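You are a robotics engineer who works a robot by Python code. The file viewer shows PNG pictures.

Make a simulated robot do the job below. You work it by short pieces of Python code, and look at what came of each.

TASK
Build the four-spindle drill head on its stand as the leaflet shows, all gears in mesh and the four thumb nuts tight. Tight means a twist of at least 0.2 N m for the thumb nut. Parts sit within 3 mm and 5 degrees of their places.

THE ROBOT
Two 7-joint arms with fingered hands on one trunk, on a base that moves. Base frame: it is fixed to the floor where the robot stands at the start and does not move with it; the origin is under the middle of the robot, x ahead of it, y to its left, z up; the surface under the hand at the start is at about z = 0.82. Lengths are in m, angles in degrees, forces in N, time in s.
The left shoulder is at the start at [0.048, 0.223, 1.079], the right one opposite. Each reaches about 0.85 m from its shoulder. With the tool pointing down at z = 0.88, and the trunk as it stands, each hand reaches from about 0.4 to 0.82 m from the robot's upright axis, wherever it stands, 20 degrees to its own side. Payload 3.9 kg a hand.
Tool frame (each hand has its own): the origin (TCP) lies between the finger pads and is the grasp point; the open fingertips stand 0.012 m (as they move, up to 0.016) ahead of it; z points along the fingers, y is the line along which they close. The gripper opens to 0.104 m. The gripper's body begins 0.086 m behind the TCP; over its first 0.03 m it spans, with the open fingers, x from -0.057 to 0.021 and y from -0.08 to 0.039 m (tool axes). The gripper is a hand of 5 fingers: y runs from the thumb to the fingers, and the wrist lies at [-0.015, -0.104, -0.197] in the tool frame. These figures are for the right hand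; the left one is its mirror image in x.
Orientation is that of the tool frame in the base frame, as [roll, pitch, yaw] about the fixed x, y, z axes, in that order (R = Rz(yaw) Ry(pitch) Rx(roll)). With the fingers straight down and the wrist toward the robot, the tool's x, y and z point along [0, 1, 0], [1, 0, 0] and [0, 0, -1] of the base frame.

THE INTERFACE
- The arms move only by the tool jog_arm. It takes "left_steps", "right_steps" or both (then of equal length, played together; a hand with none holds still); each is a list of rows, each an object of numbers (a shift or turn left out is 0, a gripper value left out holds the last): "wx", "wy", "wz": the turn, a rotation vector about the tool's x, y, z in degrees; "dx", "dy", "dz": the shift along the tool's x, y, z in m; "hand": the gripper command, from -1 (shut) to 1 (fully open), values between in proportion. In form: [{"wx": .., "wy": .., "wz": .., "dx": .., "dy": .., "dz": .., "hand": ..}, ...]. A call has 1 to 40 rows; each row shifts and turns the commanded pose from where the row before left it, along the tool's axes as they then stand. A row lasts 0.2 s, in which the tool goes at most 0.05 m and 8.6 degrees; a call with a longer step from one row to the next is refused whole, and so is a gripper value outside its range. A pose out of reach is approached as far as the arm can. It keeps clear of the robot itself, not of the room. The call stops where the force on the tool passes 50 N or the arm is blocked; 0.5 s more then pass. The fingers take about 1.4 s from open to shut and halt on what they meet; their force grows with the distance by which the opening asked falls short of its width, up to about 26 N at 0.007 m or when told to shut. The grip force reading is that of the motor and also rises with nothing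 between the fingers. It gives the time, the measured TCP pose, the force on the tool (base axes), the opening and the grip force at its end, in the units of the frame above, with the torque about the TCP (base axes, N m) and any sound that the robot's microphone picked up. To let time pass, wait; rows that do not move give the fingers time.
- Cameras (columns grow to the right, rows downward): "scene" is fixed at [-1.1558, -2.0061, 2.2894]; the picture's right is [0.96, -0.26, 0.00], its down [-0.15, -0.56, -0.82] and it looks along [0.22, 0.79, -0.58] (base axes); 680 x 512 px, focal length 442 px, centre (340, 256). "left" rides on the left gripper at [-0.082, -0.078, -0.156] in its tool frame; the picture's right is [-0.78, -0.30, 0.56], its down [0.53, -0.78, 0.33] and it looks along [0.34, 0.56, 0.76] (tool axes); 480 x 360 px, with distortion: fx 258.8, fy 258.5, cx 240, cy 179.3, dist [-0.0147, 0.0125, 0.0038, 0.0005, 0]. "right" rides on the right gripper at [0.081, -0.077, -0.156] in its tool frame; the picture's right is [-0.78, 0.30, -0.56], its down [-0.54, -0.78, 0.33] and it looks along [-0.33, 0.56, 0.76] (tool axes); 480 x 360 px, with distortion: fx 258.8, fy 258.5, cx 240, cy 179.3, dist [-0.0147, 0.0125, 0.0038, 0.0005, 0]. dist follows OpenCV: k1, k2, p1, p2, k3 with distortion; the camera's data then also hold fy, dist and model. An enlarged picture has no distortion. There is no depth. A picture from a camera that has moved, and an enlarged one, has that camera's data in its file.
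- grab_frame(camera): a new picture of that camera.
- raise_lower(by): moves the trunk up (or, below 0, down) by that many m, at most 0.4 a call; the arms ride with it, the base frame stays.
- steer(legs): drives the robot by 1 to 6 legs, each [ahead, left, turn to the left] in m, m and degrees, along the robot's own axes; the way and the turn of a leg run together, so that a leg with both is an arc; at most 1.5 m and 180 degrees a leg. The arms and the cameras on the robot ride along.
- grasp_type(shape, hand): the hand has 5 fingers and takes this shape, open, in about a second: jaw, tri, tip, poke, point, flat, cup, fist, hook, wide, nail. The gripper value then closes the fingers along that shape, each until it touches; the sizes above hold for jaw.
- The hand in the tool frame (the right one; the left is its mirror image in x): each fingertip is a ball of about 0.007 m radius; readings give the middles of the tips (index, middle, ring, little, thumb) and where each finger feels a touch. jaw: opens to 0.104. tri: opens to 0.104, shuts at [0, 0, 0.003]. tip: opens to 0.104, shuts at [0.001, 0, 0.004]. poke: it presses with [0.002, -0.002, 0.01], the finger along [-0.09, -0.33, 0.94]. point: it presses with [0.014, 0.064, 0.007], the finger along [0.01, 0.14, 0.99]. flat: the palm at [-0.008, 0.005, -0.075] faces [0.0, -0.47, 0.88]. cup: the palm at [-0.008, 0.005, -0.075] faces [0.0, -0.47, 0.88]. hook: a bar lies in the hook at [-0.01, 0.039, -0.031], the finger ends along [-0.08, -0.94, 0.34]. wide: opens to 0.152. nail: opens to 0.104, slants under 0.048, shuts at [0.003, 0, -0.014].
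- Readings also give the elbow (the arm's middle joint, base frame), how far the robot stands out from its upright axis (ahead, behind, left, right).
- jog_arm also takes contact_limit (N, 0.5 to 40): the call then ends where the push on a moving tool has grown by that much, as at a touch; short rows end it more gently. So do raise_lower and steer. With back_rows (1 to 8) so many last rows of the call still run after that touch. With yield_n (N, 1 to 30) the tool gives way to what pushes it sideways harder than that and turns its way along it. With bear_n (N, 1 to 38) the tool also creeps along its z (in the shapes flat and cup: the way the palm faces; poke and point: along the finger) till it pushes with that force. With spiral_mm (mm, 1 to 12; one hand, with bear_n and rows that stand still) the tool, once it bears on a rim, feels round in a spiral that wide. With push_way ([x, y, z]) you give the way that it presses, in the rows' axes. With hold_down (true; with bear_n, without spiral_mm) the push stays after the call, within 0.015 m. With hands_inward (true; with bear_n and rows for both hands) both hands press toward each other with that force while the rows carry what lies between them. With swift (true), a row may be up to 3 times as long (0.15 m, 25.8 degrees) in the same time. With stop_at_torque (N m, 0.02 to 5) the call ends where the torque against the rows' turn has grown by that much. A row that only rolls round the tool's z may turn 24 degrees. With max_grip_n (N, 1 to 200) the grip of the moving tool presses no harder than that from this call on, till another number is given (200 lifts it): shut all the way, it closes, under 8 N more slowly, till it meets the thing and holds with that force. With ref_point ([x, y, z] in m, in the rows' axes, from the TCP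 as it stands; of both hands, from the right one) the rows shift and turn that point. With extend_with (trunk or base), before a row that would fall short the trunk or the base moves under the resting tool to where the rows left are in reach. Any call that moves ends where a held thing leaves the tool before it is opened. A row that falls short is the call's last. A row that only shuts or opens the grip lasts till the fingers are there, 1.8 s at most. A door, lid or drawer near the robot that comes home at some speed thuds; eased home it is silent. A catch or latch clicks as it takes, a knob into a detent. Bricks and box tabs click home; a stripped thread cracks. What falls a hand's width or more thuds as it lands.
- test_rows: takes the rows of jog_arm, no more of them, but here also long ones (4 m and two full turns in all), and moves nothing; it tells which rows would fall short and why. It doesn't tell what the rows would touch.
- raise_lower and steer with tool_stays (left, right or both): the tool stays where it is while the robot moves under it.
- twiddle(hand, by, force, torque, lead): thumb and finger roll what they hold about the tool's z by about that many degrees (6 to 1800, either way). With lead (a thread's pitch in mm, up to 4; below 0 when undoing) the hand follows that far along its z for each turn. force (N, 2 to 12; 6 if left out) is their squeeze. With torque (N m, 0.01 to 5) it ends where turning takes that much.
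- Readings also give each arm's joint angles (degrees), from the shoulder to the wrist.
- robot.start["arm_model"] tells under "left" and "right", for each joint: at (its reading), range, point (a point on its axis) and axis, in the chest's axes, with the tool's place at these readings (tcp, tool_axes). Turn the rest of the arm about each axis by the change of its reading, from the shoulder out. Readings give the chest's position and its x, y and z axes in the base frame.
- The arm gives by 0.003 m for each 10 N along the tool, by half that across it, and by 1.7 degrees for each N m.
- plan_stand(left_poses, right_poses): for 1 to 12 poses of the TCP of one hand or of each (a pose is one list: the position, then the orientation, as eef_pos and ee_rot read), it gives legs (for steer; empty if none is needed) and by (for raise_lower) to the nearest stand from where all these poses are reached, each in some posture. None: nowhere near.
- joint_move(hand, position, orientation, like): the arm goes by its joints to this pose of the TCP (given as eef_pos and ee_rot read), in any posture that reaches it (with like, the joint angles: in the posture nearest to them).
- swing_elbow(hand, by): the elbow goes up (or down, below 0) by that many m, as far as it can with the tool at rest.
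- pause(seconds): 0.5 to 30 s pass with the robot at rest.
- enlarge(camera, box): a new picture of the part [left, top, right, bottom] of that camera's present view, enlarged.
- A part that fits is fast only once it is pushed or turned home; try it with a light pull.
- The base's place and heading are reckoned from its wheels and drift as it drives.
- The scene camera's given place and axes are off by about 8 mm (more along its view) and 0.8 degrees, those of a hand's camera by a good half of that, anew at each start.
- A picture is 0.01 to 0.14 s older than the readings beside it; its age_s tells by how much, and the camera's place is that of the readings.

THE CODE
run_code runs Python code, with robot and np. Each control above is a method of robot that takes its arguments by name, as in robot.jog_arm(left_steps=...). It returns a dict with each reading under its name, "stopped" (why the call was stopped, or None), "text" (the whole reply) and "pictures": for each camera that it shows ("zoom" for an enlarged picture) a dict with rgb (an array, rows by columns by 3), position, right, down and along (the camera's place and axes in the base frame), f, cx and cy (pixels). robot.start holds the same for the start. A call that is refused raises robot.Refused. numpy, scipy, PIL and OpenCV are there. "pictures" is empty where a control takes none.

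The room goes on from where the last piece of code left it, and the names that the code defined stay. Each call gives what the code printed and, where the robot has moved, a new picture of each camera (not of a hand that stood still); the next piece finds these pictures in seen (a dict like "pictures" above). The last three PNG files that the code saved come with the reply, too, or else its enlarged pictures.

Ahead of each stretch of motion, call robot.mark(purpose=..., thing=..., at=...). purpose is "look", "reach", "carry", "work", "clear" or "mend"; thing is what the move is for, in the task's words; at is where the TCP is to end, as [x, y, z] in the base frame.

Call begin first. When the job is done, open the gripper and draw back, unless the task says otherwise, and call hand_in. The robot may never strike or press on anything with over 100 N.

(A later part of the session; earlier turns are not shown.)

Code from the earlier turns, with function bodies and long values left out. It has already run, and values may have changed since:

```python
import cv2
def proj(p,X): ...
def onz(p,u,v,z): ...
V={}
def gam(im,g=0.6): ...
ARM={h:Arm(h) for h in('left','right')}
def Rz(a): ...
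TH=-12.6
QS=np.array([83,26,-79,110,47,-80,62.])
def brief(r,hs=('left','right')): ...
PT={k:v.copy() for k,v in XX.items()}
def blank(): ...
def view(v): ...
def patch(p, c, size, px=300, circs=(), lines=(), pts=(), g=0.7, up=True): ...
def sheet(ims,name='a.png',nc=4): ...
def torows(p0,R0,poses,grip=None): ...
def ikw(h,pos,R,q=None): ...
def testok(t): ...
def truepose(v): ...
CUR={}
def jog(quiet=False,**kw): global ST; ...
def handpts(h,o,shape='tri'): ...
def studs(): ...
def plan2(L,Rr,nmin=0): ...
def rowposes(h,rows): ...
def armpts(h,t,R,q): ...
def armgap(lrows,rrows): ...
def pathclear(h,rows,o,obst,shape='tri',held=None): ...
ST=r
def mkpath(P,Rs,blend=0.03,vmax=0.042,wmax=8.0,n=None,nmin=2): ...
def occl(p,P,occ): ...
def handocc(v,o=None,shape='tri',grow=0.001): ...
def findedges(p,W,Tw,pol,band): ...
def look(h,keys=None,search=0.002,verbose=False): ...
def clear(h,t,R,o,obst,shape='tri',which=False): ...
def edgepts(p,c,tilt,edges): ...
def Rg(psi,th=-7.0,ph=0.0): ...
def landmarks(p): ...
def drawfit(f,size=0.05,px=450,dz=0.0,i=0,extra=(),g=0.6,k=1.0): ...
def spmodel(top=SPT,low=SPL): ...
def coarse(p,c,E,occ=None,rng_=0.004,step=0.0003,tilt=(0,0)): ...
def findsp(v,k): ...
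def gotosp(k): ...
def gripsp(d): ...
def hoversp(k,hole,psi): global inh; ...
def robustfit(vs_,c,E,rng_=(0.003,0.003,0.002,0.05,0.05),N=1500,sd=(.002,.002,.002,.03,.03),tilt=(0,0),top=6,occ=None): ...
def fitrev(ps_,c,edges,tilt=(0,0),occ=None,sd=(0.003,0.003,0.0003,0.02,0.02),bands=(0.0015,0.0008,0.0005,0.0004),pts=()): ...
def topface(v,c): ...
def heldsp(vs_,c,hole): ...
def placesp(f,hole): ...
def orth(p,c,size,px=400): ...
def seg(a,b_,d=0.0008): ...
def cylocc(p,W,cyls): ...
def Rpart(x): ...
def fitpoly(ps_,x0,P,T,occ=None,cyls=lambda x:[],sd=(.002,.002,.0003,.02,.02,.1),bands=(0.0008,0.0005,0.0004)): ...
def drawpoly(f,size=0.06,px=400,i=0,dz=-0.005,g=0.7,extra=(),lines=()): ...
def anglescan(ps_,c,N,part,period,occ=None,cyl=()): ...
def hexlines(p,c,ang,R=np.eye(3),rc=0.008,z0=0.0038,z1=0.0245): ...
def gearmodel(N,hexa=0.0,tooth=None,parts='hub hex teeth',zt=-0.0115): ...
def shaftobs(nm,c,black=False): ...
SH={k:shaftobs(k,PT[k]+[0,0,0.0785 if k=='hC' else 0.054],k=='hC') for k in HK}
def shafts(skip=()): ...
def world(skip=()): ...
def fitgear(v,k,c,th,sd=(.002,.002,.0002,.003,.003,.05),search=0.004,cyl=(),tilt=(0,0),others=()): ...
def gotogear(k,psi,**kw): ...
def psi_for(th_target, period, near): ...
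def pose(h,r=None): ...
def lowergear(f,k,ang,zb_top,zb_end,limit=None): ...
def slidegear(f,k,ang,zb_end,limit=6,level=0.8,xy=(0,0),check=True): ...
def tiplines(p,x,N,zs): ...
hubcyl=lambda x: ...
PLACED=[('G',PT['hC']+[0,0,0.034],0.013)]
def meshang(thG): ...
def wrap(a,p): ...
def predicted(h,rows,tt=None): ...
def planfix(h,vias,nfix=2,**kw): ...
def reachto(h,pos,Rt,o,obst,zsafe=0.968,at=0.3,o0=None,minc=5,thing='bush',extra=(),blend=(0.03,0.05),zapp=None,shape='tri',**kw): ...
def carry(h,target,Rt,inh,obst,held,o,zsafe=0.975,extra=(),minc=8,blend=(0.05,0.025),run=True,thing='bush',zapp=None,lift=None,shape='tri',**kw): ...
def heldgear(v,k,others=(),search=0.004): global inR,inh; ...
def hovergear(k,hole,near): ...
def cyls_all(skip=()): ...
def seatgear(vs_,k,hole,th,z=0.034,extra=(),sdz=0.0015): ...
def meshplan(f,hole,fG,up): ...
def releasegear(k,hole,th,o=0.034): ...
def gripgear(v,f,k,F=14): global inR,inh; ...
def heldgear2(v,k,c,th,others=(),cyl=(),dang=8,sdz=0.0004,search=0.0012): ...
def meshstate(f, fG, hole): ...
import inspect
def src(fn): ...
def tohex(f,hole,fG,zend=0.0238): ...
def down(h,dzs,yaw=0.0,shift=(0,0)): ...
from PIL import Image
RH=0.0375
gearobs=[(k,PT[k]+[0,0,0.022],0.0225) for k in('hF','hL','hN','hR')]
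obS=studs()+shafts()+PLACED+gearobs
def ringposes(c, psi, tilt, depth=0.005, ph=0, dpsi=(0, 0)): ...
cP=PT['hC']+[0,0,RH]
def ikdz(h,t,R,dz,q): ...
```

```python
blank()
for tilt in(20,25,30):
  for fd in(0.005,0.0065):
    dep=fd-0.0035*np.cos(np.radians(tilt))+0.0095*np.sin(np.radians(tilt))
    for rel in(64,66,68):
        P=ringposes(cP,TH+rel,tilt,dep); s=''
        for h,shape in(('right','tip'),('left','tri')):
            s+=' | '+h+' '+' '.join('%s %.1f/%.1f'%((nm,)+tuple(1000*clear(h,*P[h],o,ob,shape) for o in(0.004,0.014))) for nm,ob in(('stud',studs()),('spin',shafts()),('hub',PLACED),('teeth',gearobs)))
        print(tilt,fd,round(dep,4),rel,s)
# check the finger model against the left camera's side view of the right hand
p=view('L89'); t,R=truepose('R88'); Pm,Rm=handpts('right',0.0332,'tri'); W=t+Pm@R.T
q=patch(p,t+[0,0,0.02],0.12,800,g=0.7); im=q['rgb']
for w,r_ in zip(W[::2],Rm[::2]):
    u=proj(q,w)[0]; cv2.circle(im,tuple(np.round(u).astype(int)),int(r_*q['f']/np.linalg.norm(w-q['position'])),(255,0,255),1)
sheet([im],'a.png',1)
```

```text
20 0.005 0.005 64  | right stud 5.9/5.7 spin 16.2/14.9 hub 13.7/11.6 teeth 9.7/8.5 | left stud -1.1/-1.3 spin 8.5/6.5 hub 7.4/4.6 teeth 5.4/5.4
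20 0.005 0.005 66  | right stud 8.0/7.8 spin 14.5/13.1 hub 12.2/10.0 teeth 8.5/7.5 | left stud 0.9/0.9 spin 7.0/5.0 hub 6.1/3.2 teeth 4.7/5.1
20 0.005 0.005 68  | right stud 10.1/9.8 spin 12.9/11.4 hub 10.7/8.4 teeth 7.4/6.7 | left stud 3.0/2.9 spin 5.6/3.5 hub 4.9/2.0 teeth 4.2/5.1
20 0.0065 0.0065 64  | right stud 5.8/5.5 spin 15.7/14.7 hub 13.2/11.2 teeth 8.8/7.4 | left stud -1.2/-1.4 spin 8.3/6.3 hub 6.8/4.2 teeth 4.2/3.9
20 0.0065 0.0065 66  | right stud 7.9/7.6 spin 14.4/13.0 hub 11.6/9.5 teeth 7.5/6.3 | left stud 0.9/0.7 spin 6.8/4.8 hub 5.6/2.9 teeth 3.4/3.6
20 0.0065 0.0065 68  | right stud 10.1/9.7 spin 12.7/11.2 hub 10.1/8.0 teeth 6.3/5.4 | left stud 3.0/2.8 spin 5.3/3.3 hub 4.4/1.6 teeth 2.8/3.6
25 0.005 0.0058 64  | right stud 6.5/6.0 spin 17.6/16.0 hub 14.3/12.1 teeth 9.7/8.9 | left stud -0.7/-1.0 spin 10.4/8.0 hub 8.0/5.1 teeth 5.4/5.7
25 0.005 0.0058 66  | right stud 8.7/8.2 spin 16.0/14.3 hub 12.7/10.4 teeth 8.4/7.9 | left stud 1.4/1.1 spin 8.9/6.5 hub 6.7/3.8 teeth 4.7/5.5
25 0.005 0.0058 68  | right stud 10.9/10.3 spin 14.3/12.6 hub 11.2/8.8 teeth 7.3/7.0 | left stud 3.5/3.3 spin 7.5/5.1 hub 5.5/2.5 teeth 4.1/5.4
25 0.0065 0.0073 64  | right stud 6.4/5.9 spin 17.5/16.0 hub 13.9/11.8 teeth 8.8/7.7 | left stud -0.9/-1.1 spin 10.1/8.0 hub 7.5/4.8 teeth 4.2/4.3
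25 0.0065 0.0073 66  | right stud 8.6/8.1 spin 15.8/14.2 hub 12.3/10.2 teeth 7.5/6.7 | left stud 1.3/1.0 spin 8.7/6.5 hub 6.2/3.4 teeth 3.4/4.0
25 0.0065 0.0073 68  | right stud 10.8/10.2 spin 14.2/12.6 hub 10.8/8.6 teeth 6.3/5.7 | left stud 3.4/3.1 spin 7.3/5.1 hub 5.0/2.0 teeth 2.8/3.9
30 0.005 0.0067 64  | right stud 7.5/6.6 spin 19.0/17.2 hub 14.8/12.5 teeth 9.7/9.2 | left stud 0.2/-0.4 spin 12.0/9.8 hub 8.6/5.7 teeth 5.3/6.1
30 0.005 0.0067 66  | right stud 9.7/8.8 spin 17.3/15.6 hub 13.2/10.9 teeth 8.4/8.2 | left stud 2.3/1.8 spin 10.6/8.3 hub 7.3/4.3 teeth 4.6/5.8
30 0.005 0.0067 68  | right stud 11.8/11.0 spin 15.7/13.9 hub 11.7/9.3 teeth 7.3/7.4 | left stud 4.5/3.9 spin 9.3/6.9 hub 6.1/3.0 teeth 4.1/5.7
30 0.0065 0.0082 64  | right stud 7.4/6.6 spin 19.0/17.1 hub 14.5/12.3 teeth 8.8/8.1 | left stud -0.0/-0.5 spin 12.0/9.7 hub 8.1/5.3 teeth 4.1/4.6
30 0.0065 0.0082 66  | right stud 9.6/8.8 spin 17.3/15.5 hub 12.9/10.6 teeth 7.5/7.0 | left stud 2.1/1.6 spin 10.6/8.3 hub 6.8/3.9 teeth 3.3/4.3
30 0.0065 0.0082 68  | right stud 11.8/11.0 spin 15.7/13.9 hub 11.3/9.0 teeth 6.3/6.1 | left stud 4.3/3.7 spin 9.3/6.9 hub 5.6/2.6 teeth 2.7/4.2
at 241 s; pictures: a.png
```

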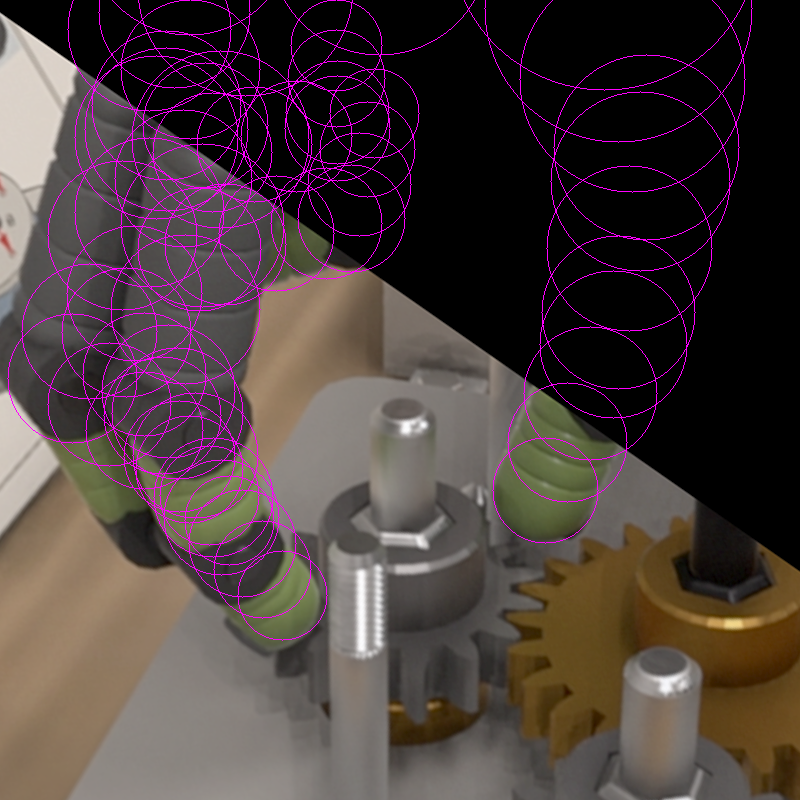

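```python
blank()
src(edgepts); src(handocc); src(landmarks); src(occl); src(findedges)
```

```text
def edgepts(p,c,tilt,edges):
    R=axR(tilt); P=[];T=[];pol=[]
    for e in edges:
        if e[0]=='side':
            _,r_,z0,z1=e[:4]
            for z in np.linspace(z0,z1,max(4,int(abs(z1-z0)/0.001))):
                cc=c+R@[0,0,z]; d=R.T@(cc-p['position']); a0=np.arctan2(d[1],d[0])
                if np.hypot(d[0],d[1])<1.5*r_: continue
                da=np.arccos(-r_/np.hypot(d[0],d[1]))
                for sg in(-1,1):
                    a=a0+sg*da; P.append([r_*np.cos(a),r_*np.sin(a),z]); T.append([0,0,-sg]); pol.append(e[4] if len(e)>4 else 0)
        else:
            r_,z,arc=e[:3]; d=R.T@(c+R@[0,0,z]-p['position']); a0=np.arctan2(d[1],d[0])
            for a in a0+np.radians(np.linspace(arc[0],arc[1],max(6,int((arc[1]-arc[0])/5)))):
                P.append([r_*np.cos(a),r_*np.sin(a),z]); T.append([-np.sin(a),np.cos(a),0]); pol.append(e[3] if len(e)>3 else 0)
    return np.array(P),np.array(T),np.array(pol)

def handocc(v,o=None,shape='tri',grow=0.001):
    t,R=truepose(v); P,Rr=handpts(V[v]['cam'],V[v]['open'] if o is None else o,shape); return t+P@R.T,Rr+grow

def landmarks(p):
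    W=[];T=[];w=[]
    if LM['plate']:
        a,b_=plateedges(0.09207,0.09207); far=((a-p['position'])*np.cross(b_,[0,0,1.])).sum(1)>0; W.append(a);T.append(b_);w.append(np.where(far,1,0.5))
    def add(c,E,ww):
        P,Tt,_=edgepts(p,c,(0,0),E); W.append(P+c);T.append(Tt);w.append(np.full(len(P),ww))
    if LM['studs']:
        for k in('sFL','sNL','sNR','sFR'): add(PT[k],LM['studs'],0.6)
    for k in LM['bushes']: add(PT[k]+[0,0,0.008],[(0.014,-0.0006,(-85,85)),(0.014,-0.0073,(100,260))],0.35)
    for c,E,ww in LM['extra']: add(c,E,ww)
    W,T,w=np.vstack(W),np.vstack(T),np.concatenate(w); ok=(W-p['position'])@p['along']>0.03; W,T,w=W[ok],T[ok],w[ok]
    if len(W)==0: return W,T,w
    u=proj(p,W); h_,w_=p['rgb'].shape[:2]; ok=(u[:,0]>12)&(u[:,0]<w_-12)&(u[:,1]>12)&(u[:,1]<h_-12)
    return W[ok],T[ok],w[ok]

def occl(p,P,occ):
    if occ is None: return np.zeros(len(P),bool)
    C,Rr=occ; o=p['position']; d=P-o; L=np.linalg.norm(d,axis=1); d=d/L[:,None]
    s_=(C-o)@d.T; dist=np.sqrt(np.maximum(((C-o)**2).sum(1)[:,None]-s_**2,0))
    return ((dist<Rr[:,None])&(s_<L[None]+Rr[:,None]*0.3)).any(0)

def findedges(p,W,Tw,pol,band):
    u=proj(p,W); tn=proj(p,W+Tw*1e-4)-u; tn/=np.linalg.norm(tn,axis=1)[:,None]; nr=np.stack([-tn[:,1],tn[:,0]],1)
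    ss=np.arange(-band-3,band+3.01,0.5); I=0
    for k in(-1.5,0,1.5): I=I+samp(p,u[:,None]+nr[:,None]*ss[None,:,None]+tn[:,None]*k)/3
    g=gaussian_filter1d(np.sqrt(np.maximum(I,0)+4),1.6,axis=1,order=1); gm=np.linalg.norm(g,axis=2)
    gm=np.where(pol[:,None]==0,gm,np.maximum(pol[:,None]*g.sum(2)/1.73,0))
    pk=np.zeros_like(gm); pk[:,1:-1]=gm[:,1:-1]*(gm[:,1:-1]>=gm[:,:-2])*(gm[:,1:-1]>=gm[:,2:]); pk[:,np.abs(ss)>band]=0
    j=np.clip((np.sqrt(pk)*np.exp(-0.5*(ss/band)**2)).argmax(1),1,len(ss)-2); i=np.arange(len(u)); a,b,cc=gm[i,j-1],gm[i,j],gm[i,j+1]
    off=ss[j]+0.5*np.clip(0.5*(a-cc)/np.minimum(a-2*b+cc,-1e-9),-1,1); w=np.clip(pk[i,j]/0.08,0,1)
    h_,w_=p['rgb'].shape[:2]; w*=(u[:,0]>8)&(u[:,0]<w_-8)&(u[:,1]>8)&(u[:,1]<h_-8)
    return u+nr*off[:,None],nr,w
at 241 s; pictures: a.png
```

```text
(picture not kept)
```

```python
blank()
def ringE(ro=0.084,ri=0.078,H=RH,n=2):
    E=[]
    for k in range(n):
        o=k*2.5
        E+=[(ro,0,(-80+o,80+o)),(ri,0,(100+o,260+o)),(ro,-H,(115+o,245+o)),(ri,-H,(-60+o,60+o))]
    return E
def fitring(vs_,c,tilt=(0,0),ro=0.084,ri=0.078,H=RH,bands=(0.003,0.0015,0.0008,0.0005),sd=(.004,.004,.002,.02,.02),occ=None):
    return fitrev([view(x) for x in vs_],c,ringE(ro,ri,H),tilt,occ or [handocc(x,grow=0.004) for x in vs_],sd,bands)
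vs_=['R92','R94','R95','R88','L107','L93']
fr=fitring(vs_,PT['ring']); print(fr['c'],np.degrees(fr['tilt']),fr['good'],PT['ring'])
# residual per edge kind, as mm of radius
for ro,ri,H in((0.084,0.078,0.0375),(0.084,0.078,0.036),(0.084,0.078,0.039),(0.083,0.078,0.0375),(0.085,0.078,0.0375),(0.084,0.077,0.0375),(0.084,0.079,0.0375),(0.083,0.077,0.0375),(0.0835,0.0775,0.0365)):
    q=fitring(vs_,fr['c'],ro=ro,ri=ri,H=H,bands=(0.001,0.0005)); print(ro,ri,H,q['c'],np.round(np.degrees(q['tilt']),2),q['good'])
sheet([drawfit(fr,0.22,600,-0.018,i) for i in (0,3,4)],'a.png',3)
```

```text
[ 0.5223 -0.066   0.8572] [0.1231 0.3945] (697, 922) [ 0.5222 -0.066   0.8569]
0.084 0.078 0.0375 [ 0.5223 -0.066   0.8572] [0.11 0.39] (691, 922)
0.084 0.078 0.036 [ 0.5223 -0.0663  0.8571] [0.05 0.52] (494, 756)
0.084 0.078 0.039 [ 0.5224 -0.0662  0.857 ] [-0.07  0.41] (608, 838)
0.083 0.078 0.0375 [ 0.5223 -0.0665  0.8574] [-0.33  0.12] (488, 803)
0.085 0.078 0.0375 [ 0.5223 -0.0662  0.857 ] [0.43 0.58] (409, 732)
0.084 0.077 0.0375 [ 0.5221 -0.0661  0.8572] [ 0.2  -0.15] (732, 989)
0.084 0.079 0.0375 [ 0.5223 -0.0659  0.8571] [-0.26  0.59] (541, 850)
0.083 0.077 0.0375 [ 0.522  -0.0664  0.8572] [ 0.01 -0.31] (674, 927)
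0.0835 0.0775 0.0365 [ 0.522  -0.0659  0.8574] [ 0.09 -0.08] (479, 814)
at 241 s; pictures: a.png
```

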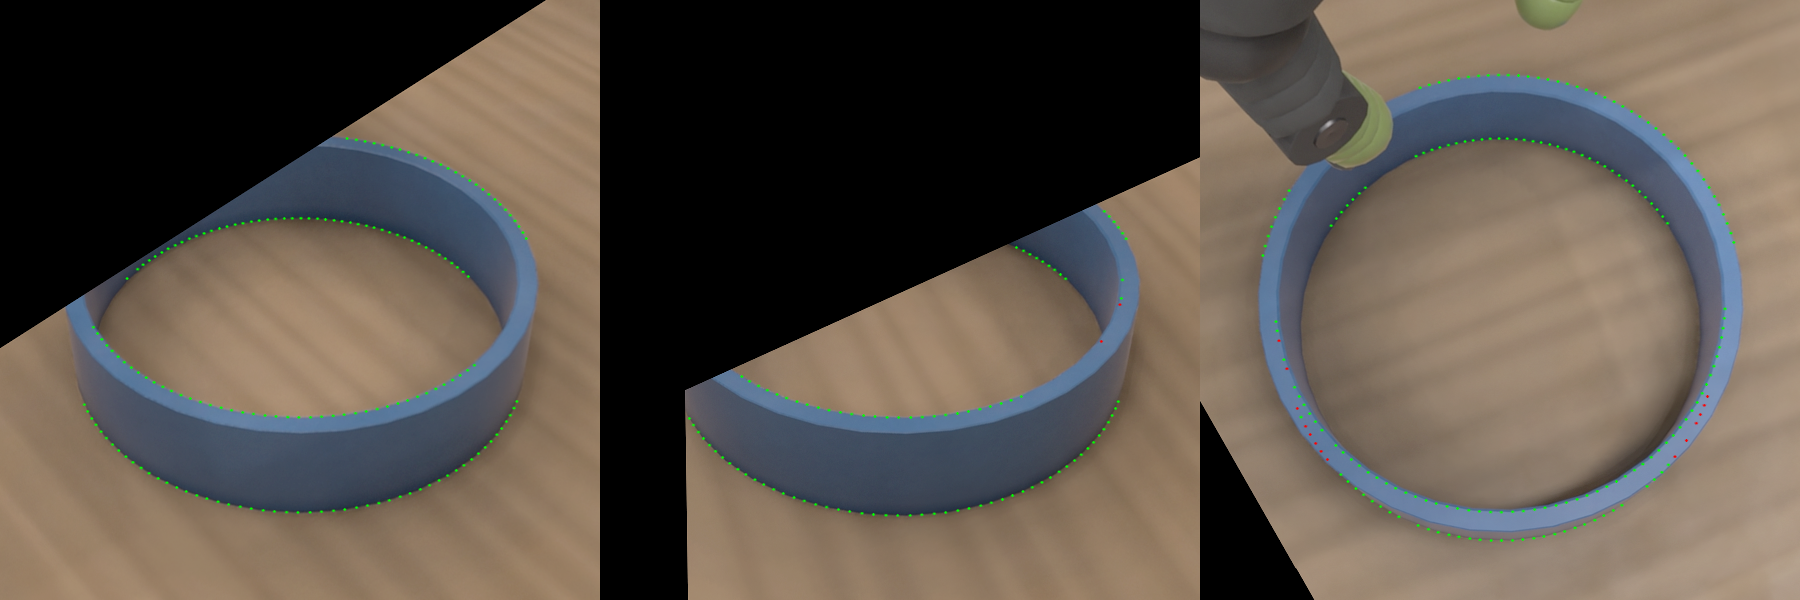

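```python
blank()
z=robot.enlarge(camera='scene',box=[430,125,600,300]); q=z['pictures']['zoom']; im=gam(q['rgb'],0.7); print(im.shape)
im=np.ascontiguousarray(cv2.resize(im,None,fx=1.5,fy=1.5,interpolation=cv2.INTER_CUBIC))
vS=[k for k in V if V[k].get('cam')=='scene']; print(vS)
Image.fromarray(im).save('b.png'); QZ=q
blank()
```

```text
(512, 680, 3)
['S0', 'S1', 'S5', 'S9', 'S10', 'S34', 'S41', 'S47', 'S53', 'S59']
at 241 s; pictures: b.png, a.png
```

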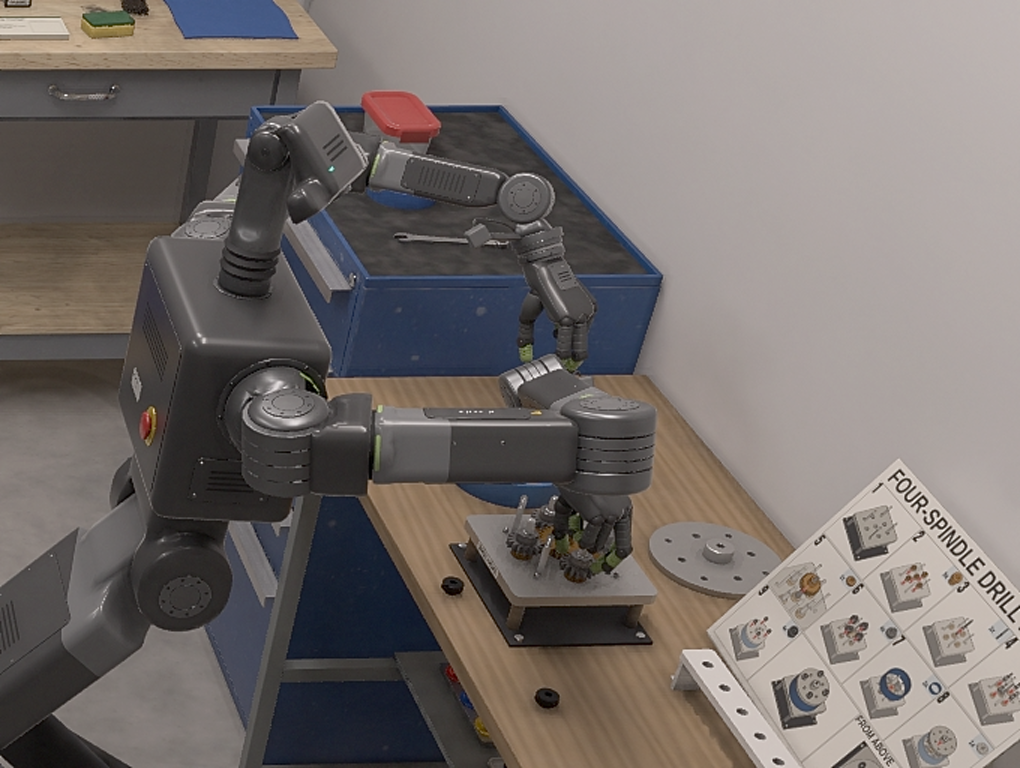

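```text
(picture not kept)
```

```python
blank()
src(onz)
def bn(X): return np.r_[(Rz(-TH)@np.array(X))]
for nm,uv,z_ in(('bench left near',(330,377),0.8195),('bench left far',(645,375),0.8195),('cover',(718,548),0.847),('cab floor',(248,735),0.0)):
    X=onz(QZ,np.array(uv)/1.5,z_); print(nm,X,bn(X))
for z_ in(0.9,0.95,1.0,1.05,1.1):
    print(z_,[bn(onz(QZ,np.array(uv)/1.5,z_)) for uv in((360,278),(660,275))])
print('ring',bn(PT['ring']),'cover',bn(PT['cC']),'stand',bn(PT['hC']))
```

```text
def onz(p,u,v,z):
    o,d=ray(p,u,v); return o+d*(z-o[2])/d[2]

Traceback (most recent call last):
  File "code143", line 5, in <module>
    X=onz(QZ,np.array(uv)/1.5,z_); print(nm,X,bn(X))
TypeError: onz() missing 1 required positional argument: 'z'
at 241 s; pictures: a.png
```

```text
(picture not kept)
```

```python
blank()
for nm,uv,z_ in(('bench left near',(330,377),0.8195),('bench left far',(645,375),0.8195),('cover',(718,548),0.847),('cab floor',(248,735),0.0)):
    X=onz(QZ,*np.array(uv)/1.5,z_); print(nm,X,bn(X))
for z_ in(0.9,0.95,1.0,1.05,1.1):
    print(z_,[bn(onz(QZ,*np.array(uv)/1.5,z_)) for uv in((360,278),(660,275))])
print('ring',bn(PT['ring']),'cover',bn(PT['cC']),'stand',bn(PT['hC']))
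```

```text
bench left near [0.4045 0.2789 0.8195] [0.3339 0.3605 0.8195]
bench left far [0.8757 0.1569 0.8195] [0.8204 0.3442 0.8195]
cover [ 0.6386 -0.3093  0.847 ] [ 0.6907 -0.1625  0.847 ]
cab floor [0.4603 0.3936 0.    ] [0.3634 0.4845 0.    ]
0.9 [array([0.4191, 0.5326, 0.9   ]), array([0.8996, 0.521 , 0.9   ])]
0.95 [array([0.3792, 0.4339, 0.95  ]), array([0.8423, 0.4227, 0.95  ])]
1.0 [array([0.3393, 0.3352, 1.    ]), array([0.7851, 0.3244, 1.    ])]
1.05 [array([0.2994, 0.2365, 1.05  ]), array([0.7279, 0.2261, 1.05  ])]
1.1 [array([0.2594, 0.1378, 1.1   ]), array([0.6707, 0.1279, 1.1   ])]
ring [0.524  0.0495 0.8569] cover [ 0.7238 -0.1694  0.8471] stand [ 0.4706 -0.2337  0.8835]
at 241 s; pictures: a.png
```

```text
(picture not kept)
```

```python
blank()
RI=0.0773; PT['ring']=np.array([0.5222,-0.0661,0.8571])
TILT={'right':12.,'left':25.}; FD=0.0058
def ringP(c,psi,up=None):
    out={}
    for h,ps in(('right',psi),('left',psi-180)):
        tl=np.radians(TILT[h]); dep=FD-0.0035*np.cos(tl)+0.0095*np.sin(tl)+(0.002 if h=='right' else 0)
        u=np.array([np.cos(np.radians(ps)),np.sin(np.radians(ps)),0])
        out[h]=(c-(0.0807+0.0035*np.sin(tl))*u-[0,0,dep],Rg(ps,-TILT[h]))
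    return out
def bodypts(h,t,R):
    sx=1 if h=='right' else -1
    L=[((-0.015*sx,-0.104,-0.197),0.05),((-0.015*sx,-0.06,-0.145),0.045),((-0.015*sx,-0.03,-0.11),0.04),((0.085*sx,-0.08,-0.165),0.028),((0.04*sx,-0.09,-0.18),0.025)]
    return np.array([t+R@np.array(a) for a,_ in L]),np.array([b for _,b in L])
def bodyclear(h,t,R,obst):
    W,Rr=bodypts(h,t,R); C=np.array([x[1] for x in obst]); rad=np.array([x[2] for x in obst])
    dh=np.linalg.norm(W[:,None,:2]-C[None,:,:2],axis=2)-rad; dv=W[:,None,2]-C[None,:,2]
    d=np.where((dh>0)&(dv>0),np.hypot(dh,dv),np.maximum(dh,dv))-Rr[:,None]; return min(d.min(),(W[:,2]-Rr).min()-0.8195)
Pp=ringP(PT['ring'],TH+88.5); Pq=ringP(cP,TH+68.5)
for nm,P in(('pick',Pp),('place',Pq)):
    for h,shape in(('right','tip'),('left','tri')):
        print(nm,h,P[h][0],clear(h,*P[h],0.016,obS if nm=='place' else world(['ring']),shape,which=True),bodyclear(h,*P[h],world()))
tr,Rr_=pose('right'); tl_,Rl_=pose('left')
hovR=Pp['right'][0]+[0,0,0.042]
Rmid=Rg(TH+70,-8); Rmid0=Rg(TH+10,-3)
Ld=dict(vias=[(Pp['left'][0]+[0,0,0.06],Pp['left'][1]),(Pp['left'][0]+[0,0,0.002],None)],blend=0.04,opening=0.028,at=0.3)
Rd=dict(vias=[([tr[0],tr[1],0.995],None),([tr[0]*0.5+hovR[0]*0.5,tr[1]*0.5+hovR[1]*0.5,1.0],Rmid0),([hovR[0],hovR[1],0.985],Rmid),(hovR,Pp['right'][1])],blend=[0.02,0.05,0.05])
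lr,rr=plan2(Ld,Rd); tt=robot.test_rows(left_steps=lr,right_steps=rr); print(len(lr),tt['text'][:600])
print(armgap(lr,rr)); print(pathclear('right',rr,0.034,world())); print(pathclear('left',lr,0.028,world()))
print([round(1000*bodyclear('right',*x,world())) for x in rowposes('right',rr)])
print('tip open',clear('right',hovR,Pp['right'][1],0.104,world(),'tri',which=True))
```

```text
pick right [ 0.5024 -0.1451  0.8507] (np.float64(0.0501), 'plate', array([ 0.002, -0.035, -0.061])) 0.030781168003949866
pick left [0.5422 0.0136 0.8505] (np.float64(0.1449), 'nut3', array([-0.009,  0.019, -0.002])) 0.06800079630527767
place right [ 0.3626 -0.3981  0.9146] (np.float64(0.0038), 'hR', array([0.002, 0.014, 0.004])) 0.06973458188330359
place left [ 0.4543 -0.2626  0.9143] (np.float64(0.0028), 'g3', array([-0.009,  0.017,  0.001])) 0.07150281887671786
22 every row is in reach
left fingertips at the last pose, as now bent (base frame): [[0.529, -0.009, 0.86], [0.545, -0.013, 0.86], [0.574, 0.034, 0.9], [0.585, 0.035, 0.906], [0.548, 0.032, 0.84]]
right fingertips at the last pose, as now bent (base frame): [[0.5, -0.12, 0.895], [0.518, -0.124, 0.895], [0.522, -0.171, 0.948], [0.534, -0.175, 0.953], [0.497, -0.169, 0.886]]
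[168 176 193 197 198 201 207 215 223 211 200 189 178 167 156 146 136 126 117 113 110 108]
[  4   8  17  24  24  24  26  32  41  46  49  53  59  67  77  87  96 101  78  49  31  26]
[136 132 126 118 111 104  97  90  83  76  70  64  57  49  41  32  22  13   8   8   8   8]
[46, 64, 96, 107, 106, 106, 106, 106, 108, 109, 111, 114, 117, 122, 123, 124, 124, 119, 106, 79, 63, 59]
tip open (np.float64(0.0386), 'plate', array([ 0.   , -0.059, -0.017]))
at 241 s; pictures: scene, a.png
```

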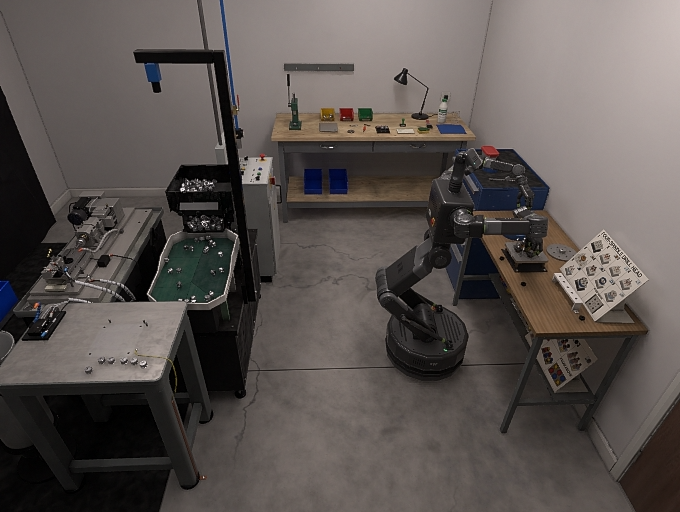

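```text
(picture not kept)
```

```python
blank()
robot.mark(purpose='reach',thing='ring',at=list(map(float,Pp['right'][0])))
r=jog(left_steps=lr,right_steps=rr)
assert r['stopped'] is None
r=robot.grasp_type(shape='tip',hand='right'); ST=r; CUR.pop('right',None); brief(r,['right']); print(r['right_fingertips'])
v=look('right'); vl=look('left')
fr=fitring([v],PT['ring']); fl=fitring([vl],PT['ring']); print(fr['c'],np.degrees(fr['tilt']),fr['good'],fl['c'],np.degrees(fl['tilt']),fl['good'])
sheet([drawfit(fr,0.24,700,-0.018),drawfit(fl,0.24,700,-0.018)],'a.png',2)
```

```text
t=246.8 stopped=None
 l pos=[0.5429, 0.0121, 0.8557] rot=[155.1, 0.1, -14.0] F=[0.0, 0.4, 0.6] M=[0.02, -0.04, 0.02] open=0.0277 grip=0.0 q=[66, 50, -73, 45, 142, -88, -105]
 r pos=[0.5036, -0.1452, 0.8938] rot=[168.0, -0.2, 165.7] F=[-0.2, 0.2, -0.5] M=[0.02, 0.02, 0.03] open=0.0339 grip=0.0 q=[79, 1, -84, 57, 111, -49, -49]
  left joints allow a turn about the tool's z of: [30.0, -70.0]
  right joints allow a turn about the tool's z of: [20.0, -30.0]
t=247.7 stopped=None
 r pos=[0.5037, -0.1453, 0.8938] rot=[168.0, -0.2, 165.7] F=[-0.2, 0.0, 0.6] M=[-0.02, 0.0, -0.01] open=0.0951 grip=0.1 q=[79, 1, -84, 57, 111, -49, -49]
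[[-0.0005, 0.0553, 0.0026], [-0.0092, -0.0041, -0.0446], [-0.0247, -0.0064, -0.0562], [-0.0361, -0.0085, -0.0615], [0.0, -0.059, 0.0031]]
R108 1 points rms 0.03 edges - dv [-0.3  0.4  0.5  0.7  0.3  0.2]
L109 1 points rms 0.88 edges 621/783 dv [-0.2  1.5  0.   0.1 -1.9 -0.7]
[ 0.5238 -0.0663  0.8569] [-0.2034  0.3745] (135, 157) [ 0.5225 -0.0652  0.8579] [ 0.2187 -0.1556] (123, 134)
at 248 s; pictures: scene, right, left, a.png
```

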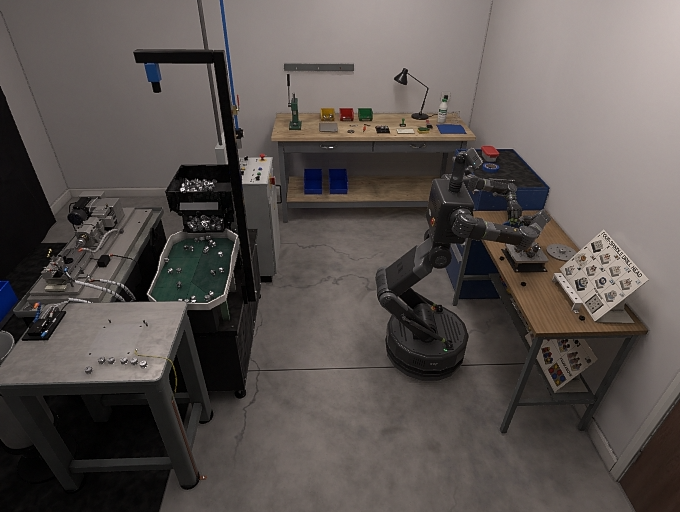

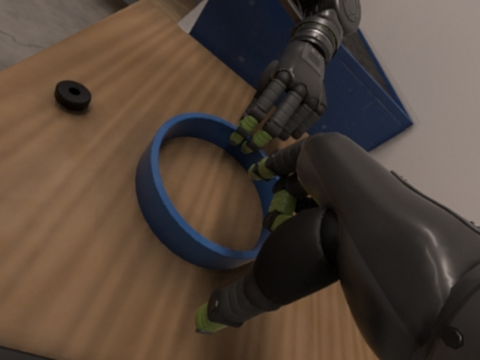

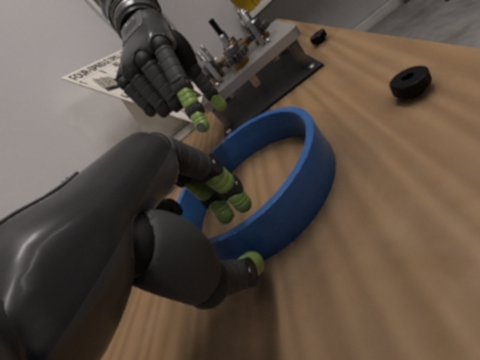

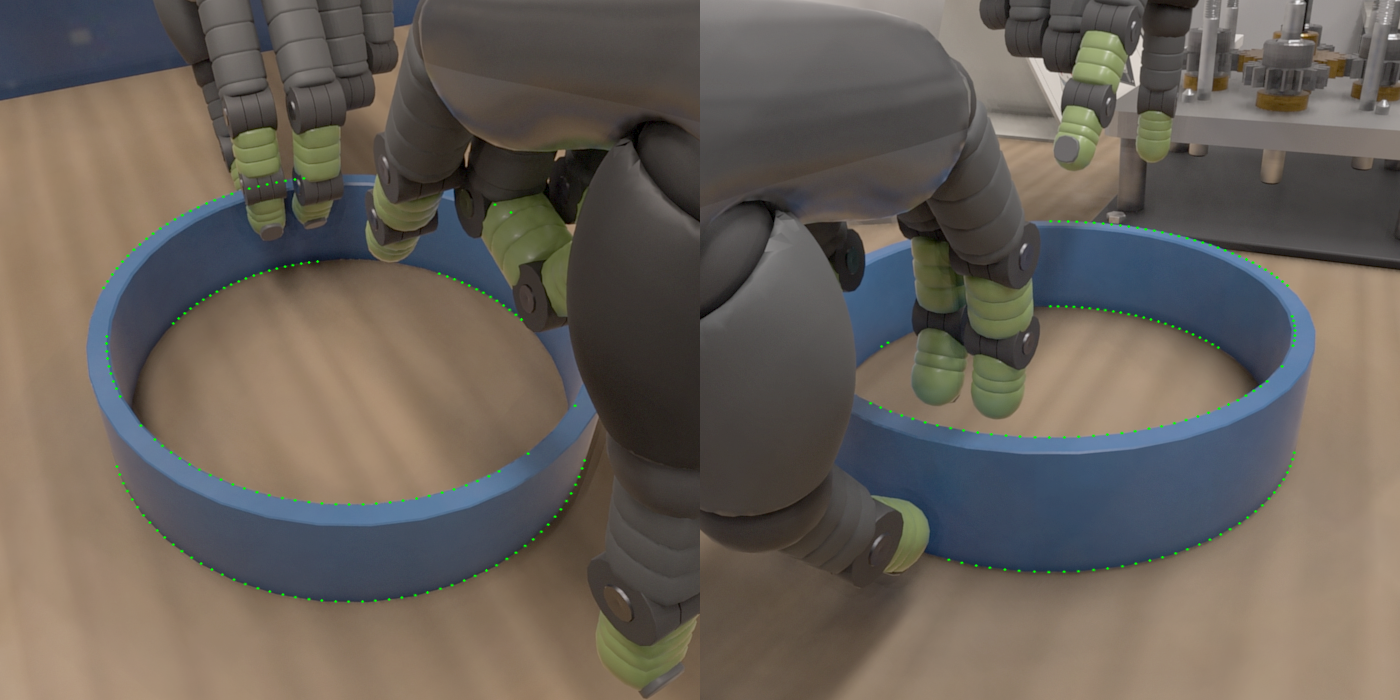

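```python
blank()
Pr=ringP(fr['c'],TH+88.5)['right']; Pl=ringP(fl['c'],TH+88.5)['left']
print(Pr[0]-pose('right')[0],Pl[0]-pose('left')[0])
lr,rr=plan2(dict(vias=[Pl],opening=0.022,at=0.5),dict(vias=[Pr],opening=0.024,at=0.0),nmin=6)
print(pathclear('right',rr,0.06,world(['ring']),'tip'),testok(robot.test_rows(left_steps=lr,right_steps=rr)))
r=jog(left_steps=lr,right_steps=rr)
v=look('right'); vl=look('left')
fr=fitring([v],fr['c']); fl=fitring([vl],fl['c']); print(fr['c'],np.degrees(fr['tilt']),fr['good'],fl['c'],np.degrees(fl['tilt']),fl['good'])
Pr=ringP(fr['c'],TH+88.5)['right']; Pl=ringP(fl['c'],TH+88.5)['left']
print(Pr[0]-pose('right')[0],Pl[0]-pose('left')[0]); print(r['right_fingertips'],r['left_fingertips'])
sheet([drawfit(fr,0.24,700,-0.018),drawfit(fl,0.24,700,-0.018)],'a.png',2)
```

```text
[-0.001  -0.     -0.0428] [-0.0001  0.0016 -0.0023]
[53 51 48 45 43 42] True
t=249.5 stopped=None
 l pos=[0.5418, 0.0136, 0.8507] rot=[155.1, 0.2, -14.0] F=[0.6, 0.1, 0.7] M=[-0.02, -0.03, -0.01] open=0.0211 grip=0.1 q=[66, 50, -72, 44, 142, -88, -105]
 r pos=[0.5019, -0.1458, 0.8504] rot=[168.0, 0.3, 165.7] F=[-0.6, 0.9, -0.2] M=[-0.03, 0.0, -0.01] open=0.0256 grip=0.7 q=[75, 0, -86, 54, 111, -47, -54]
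  left joints allow a turn about the tool's z of: [30.0, -70.0]
  right joints allow a turn about the tool's z of: [20.0, -20.0]
R110 1 points rms 0.04 edges - dv [ 0.7  0.5  0.5  0.7 -0.3 -0.5]
L111 0 points rms 0.00 edges 600/756 dv [-1.5  0.6  0.1  0.5  0.5 -1.5]
[ 0.5234 -0.0667  0.8569] [-0.1386  0.0724] (118, 133) [ 0.5223 -0.0666  0.8575] [ 0.1989 -0.0231] (121, 130)
[-0.0002  0.0001  0.0013] [0.0001 0.0003 0.0005]
[[0.0009, 0.0172, 0.0035], [-0.0083, -0.0034, -0.0475], [-0.0254, -0.0074, -0.0547], [-0.036, -0.008, -0.0618], [-0.0005, -0.0198, 0.0028]] [[-0.0075, 0.0173, 0.0048], [0.0086, 0.018, 0.0029], [0.0251, -0.0072, -0.0548], [0.0358, -0.0083, -0.0615], [-0.0001, -0.0193, 0.0031]]
at 250 s; pictures: scene, right, left, a.png
```

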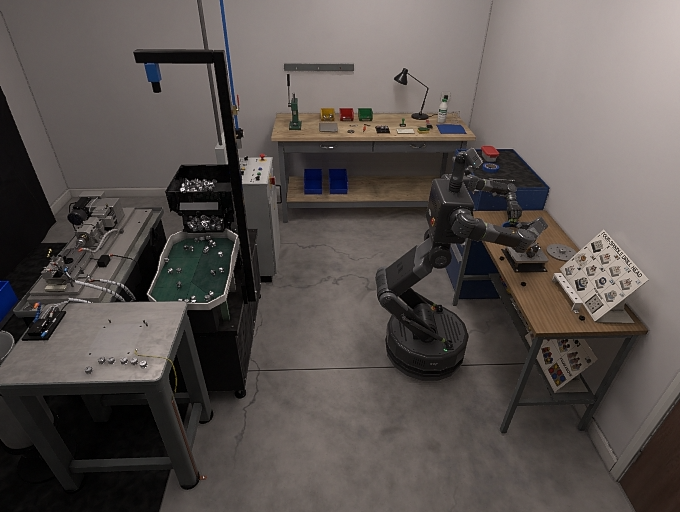

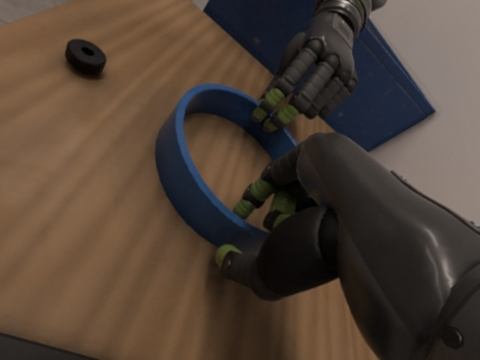

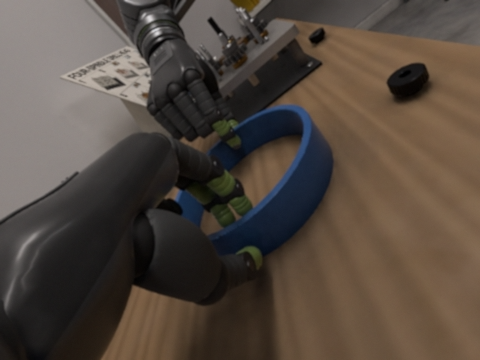

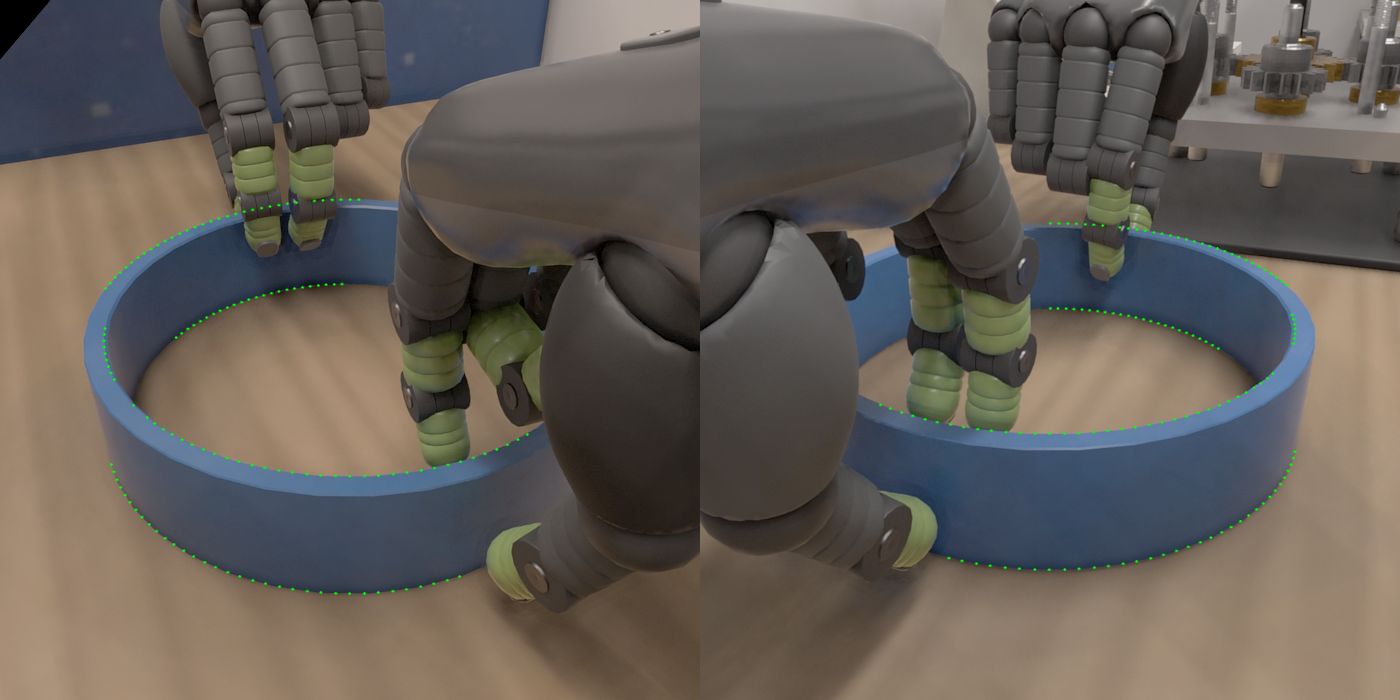

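```python
blank()
r=jog(left_steps=[dict(hand=-1)],right_steps=[dict(hand=-1)],max_grip_n=14)
print(r['right_fingertips'],r['left_fingertips'])
v=look('right'); vl=look('left')
fr=fitring([v],fr['c']); fl=fitring([vl],fl['c']); print(fr['c'],np.degrees(fr['tilt']),fr['good'],fl['c'],np.degrees(fl['tilt']),fl['good'])
sheet([drawfit(fr,0.24,700,-0.018),drawfit(fl,0.24,700,-0.018)],'a.png',2)
```

```text
t=251.4 stopped=None
 l pos=[0.5419, 0.0125, 0.8497] rot=[154.8, 0.2, -14.1] F=[-0.8, -0.7, -0.3] M=[0.04, -0.04, -0.06] open=0.0048 grip=14.2 q=[66, 50, -72, 44, 142, -88, -105]
 r pos=[0.5021, -0.1456, 0.8503] rot=[168.0, 0.3, 165.7] F=[0.8, 2.0, -0.1] M=[0.02, 0.01, -0.04] open=0.0007 grip=14.2 q=[75, 0, -86, 54, 111, -47, -54]
  left_mean force: [-0.16, -0.92, 0.05]
  left_touch: [[-0.0087, 0.0048, 0.0022], [0.0105, 0.0047, 0.0012], None, None, [-0.0001, -0.0042, 0.0043]]
  right_mean force: [0.27, 0.4, 0.18]
  right_touch: [[0.0017, 0.0027, 0.0036], None, None, None, [0.0001, -0.0025, 0.0044]]
  left joints allow a turn about the tool's z of: [30.0, -70.0]
  right joints allow a turn about the tool's z of: [20.0, -20.0]
[[0.0007, 0.0074, 0.0048], [-0.0092, -0.0029, -0.0537], [-0.0252, -0.0064, -0.063], [-0.0355, -0.0072, -0.0669], [0.0012, -0.0082, 0.0031]] [[-0.0078, 0.0092, 0.0039], [0.0089, 0.0091, 0.0043], [0.0248, -0.0067, -0.0628], [0.0356, -0.0082, -0.0679], [-0.0003, -0.008, 0.0013]]
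R112 1 points rms 0.04 edges - dv [ 0.7  0.6  0.6  0.8 -0.3 -0.6]
L113 0 points rms 0.00 edges 564/773 dv [-0.   0.1 -0.6  1.4 -0.3  0.5]
[ 0.5232 -0.0666  0.8569] [-0.1263  0.0787] (122, 133) [ 0.522  -0.0659  0.8575] [0.189  0.0432] (115, 128)
at 251 s; pictures: scene, right, left, a.png
```

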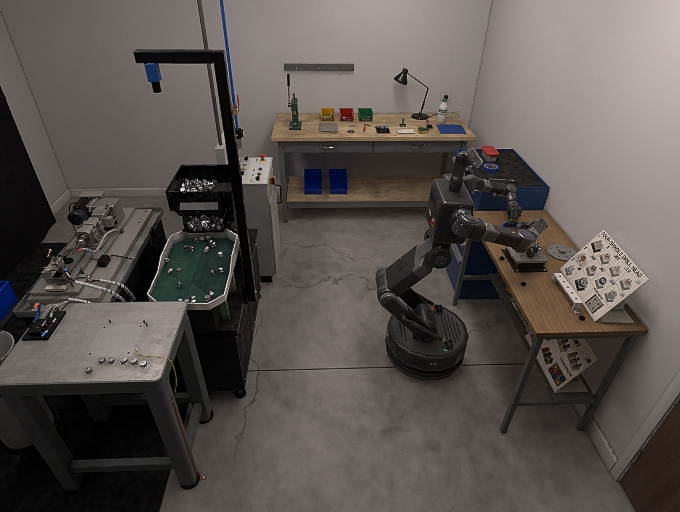

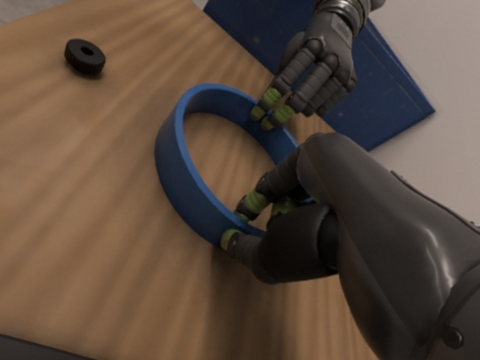

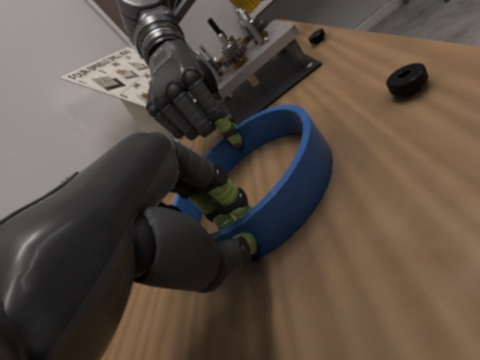

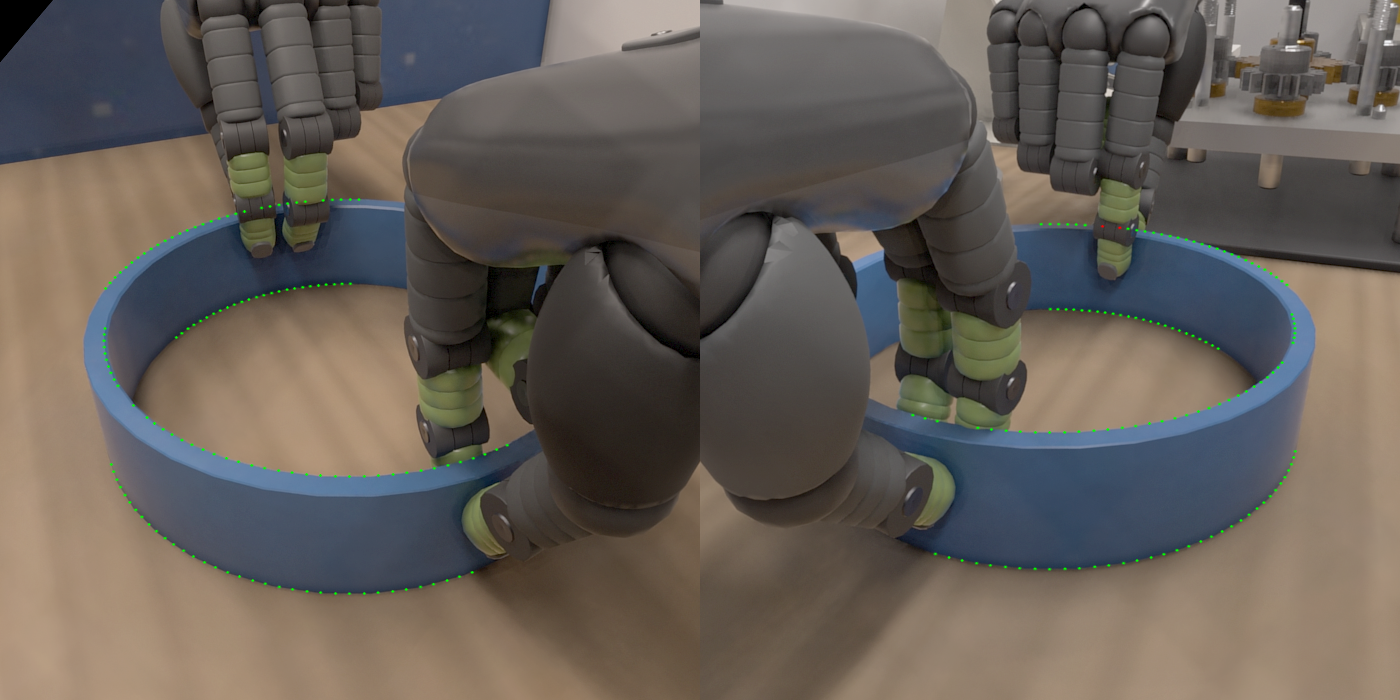

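```python
blank()
def pairrows(c0,path,fix=None):
    # path: list of (centre, rotation) of the held thing relative to its present attitude
    out={}
    for h in('left','right'):
        t,R=pose(h); n=len(path)
        out[h]=torows(t,R,[(c+Q@(t-c0)-(fix[h]*(i+1)/n if fix else 0),Q@R) for i,(c,Q) in enumerate(path)])
    return out['left'],out['right']
def pairfix(c0,path):
    near=robot.test_rows(left_steps=[dict(dz=-0.0005)],right_steps=[dict(dz=-0.0005)]); lr,rr=pairrows(c0,path); tt=robot.test_rows(left_steps=lr,right_steps=rr)
    fx={h:predicted(h,rw,tt).mean(0)-predicted(h,[dict(dz=-0.0005)],near).mean(0) for h,rw in(('left',lr),('right',rr))}; print('drift',{h:np.round(1000*x,1) for h,x in fx.items()},testok(tt) or tt['text'])
    return pairrows(c0,path,fx)
c0=(fr['c']+fl['c'])/2; I3=np.eye(3); ztop=1.017
tgt=PT['hC']+[0,0,RH+0.032]
path=mkpath([c0,[c0[0],c0[1],ztop],[tgt[0],tgt[1],ztop],tgt],[I3,I3,Rz(-20),Rz(-20)],blend=[0.11,0.03],vmax=0.03)
lr,rr=pairfix(c0,path); tt=robot.test_rows(left_steps=lr,right_steps=rr); print(len(lr),testok(tt))
def ringclear(c,obst):
    m=1
    for nm,p_,r_ in obst:
        dh=abs(np.linalg.norm(c[:2]-p_[:2])-0.0807)-0.0035-r_; dv=c[2]-RH-p_[2]; m=min(m,np.hypot(dh,dv) if dh>0 and dv>0 else max(dh,dv))
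    return m
W_=world(['ring'])+gearobs
print([round(1000*ringclear(c,W_)) for c,Q in path])
print(pathclear('right',rr,0.004,W_,'tip'),pathclear('left',lr,0.005,W_),armgap(lr,rr))
print([round(1000*bodyclear('right',*x,W_)) for x in rowposes('right',rr)])
for h,rw in(('left',lr),('right',rr)):
    q=ST[h+'_joint angles']; o=[]
    for t,R in rowposes(h,rw): q,e,m=ikw(h,t,R,q); o.append('%.0f/%.0f'%(e*1000,m))
    print(h,' '.join(o))
```

```text
drift {'left': array([ 0.1, -0.2, -0.3]), 'right': array([ 1.2, -0.5,  0.7])} True
19 True
[62, 62, 69, 85, 107, 112, 108, 93, 69, 48, 36, 25, 18, 29, 35, 19, 11, 11, 11]
[ 52  54  61  73  87 104  98  86  73  61  49  35  33  36  45  42  23  17  15] [146 147 151 159 173 188 199 206 204 182 161 135 110  88  69  44  22  14  12] [103 103 103 103 103 103 103 103 103 103 103 103 103 103 103 103 104 104 104]
[33, 41, 58, 82, 106, 121, 126, 126, 119, 111, 108, 110, 117, 128, 138, 127, 107, 95, 91]
left 0/18 0/18 0/18 0/17 0/17 0/17 0/18 0/19 0/20 0/21 0/23 0/24 0/24 0/25 0/26 0/27 0/27 0/28 0/28
right 0/21 0/21 0/22 0/22 0/23 0/26 0/30 0/35 0/41 0/46 0/48 0/44 0/40 0/37 0/34 0/32 0/32 0/33 0/33
at 251 s; pictures: scene, a.png
```

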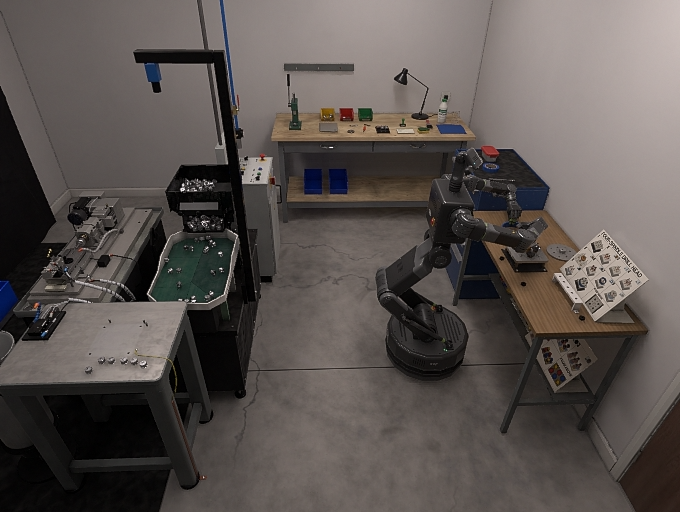

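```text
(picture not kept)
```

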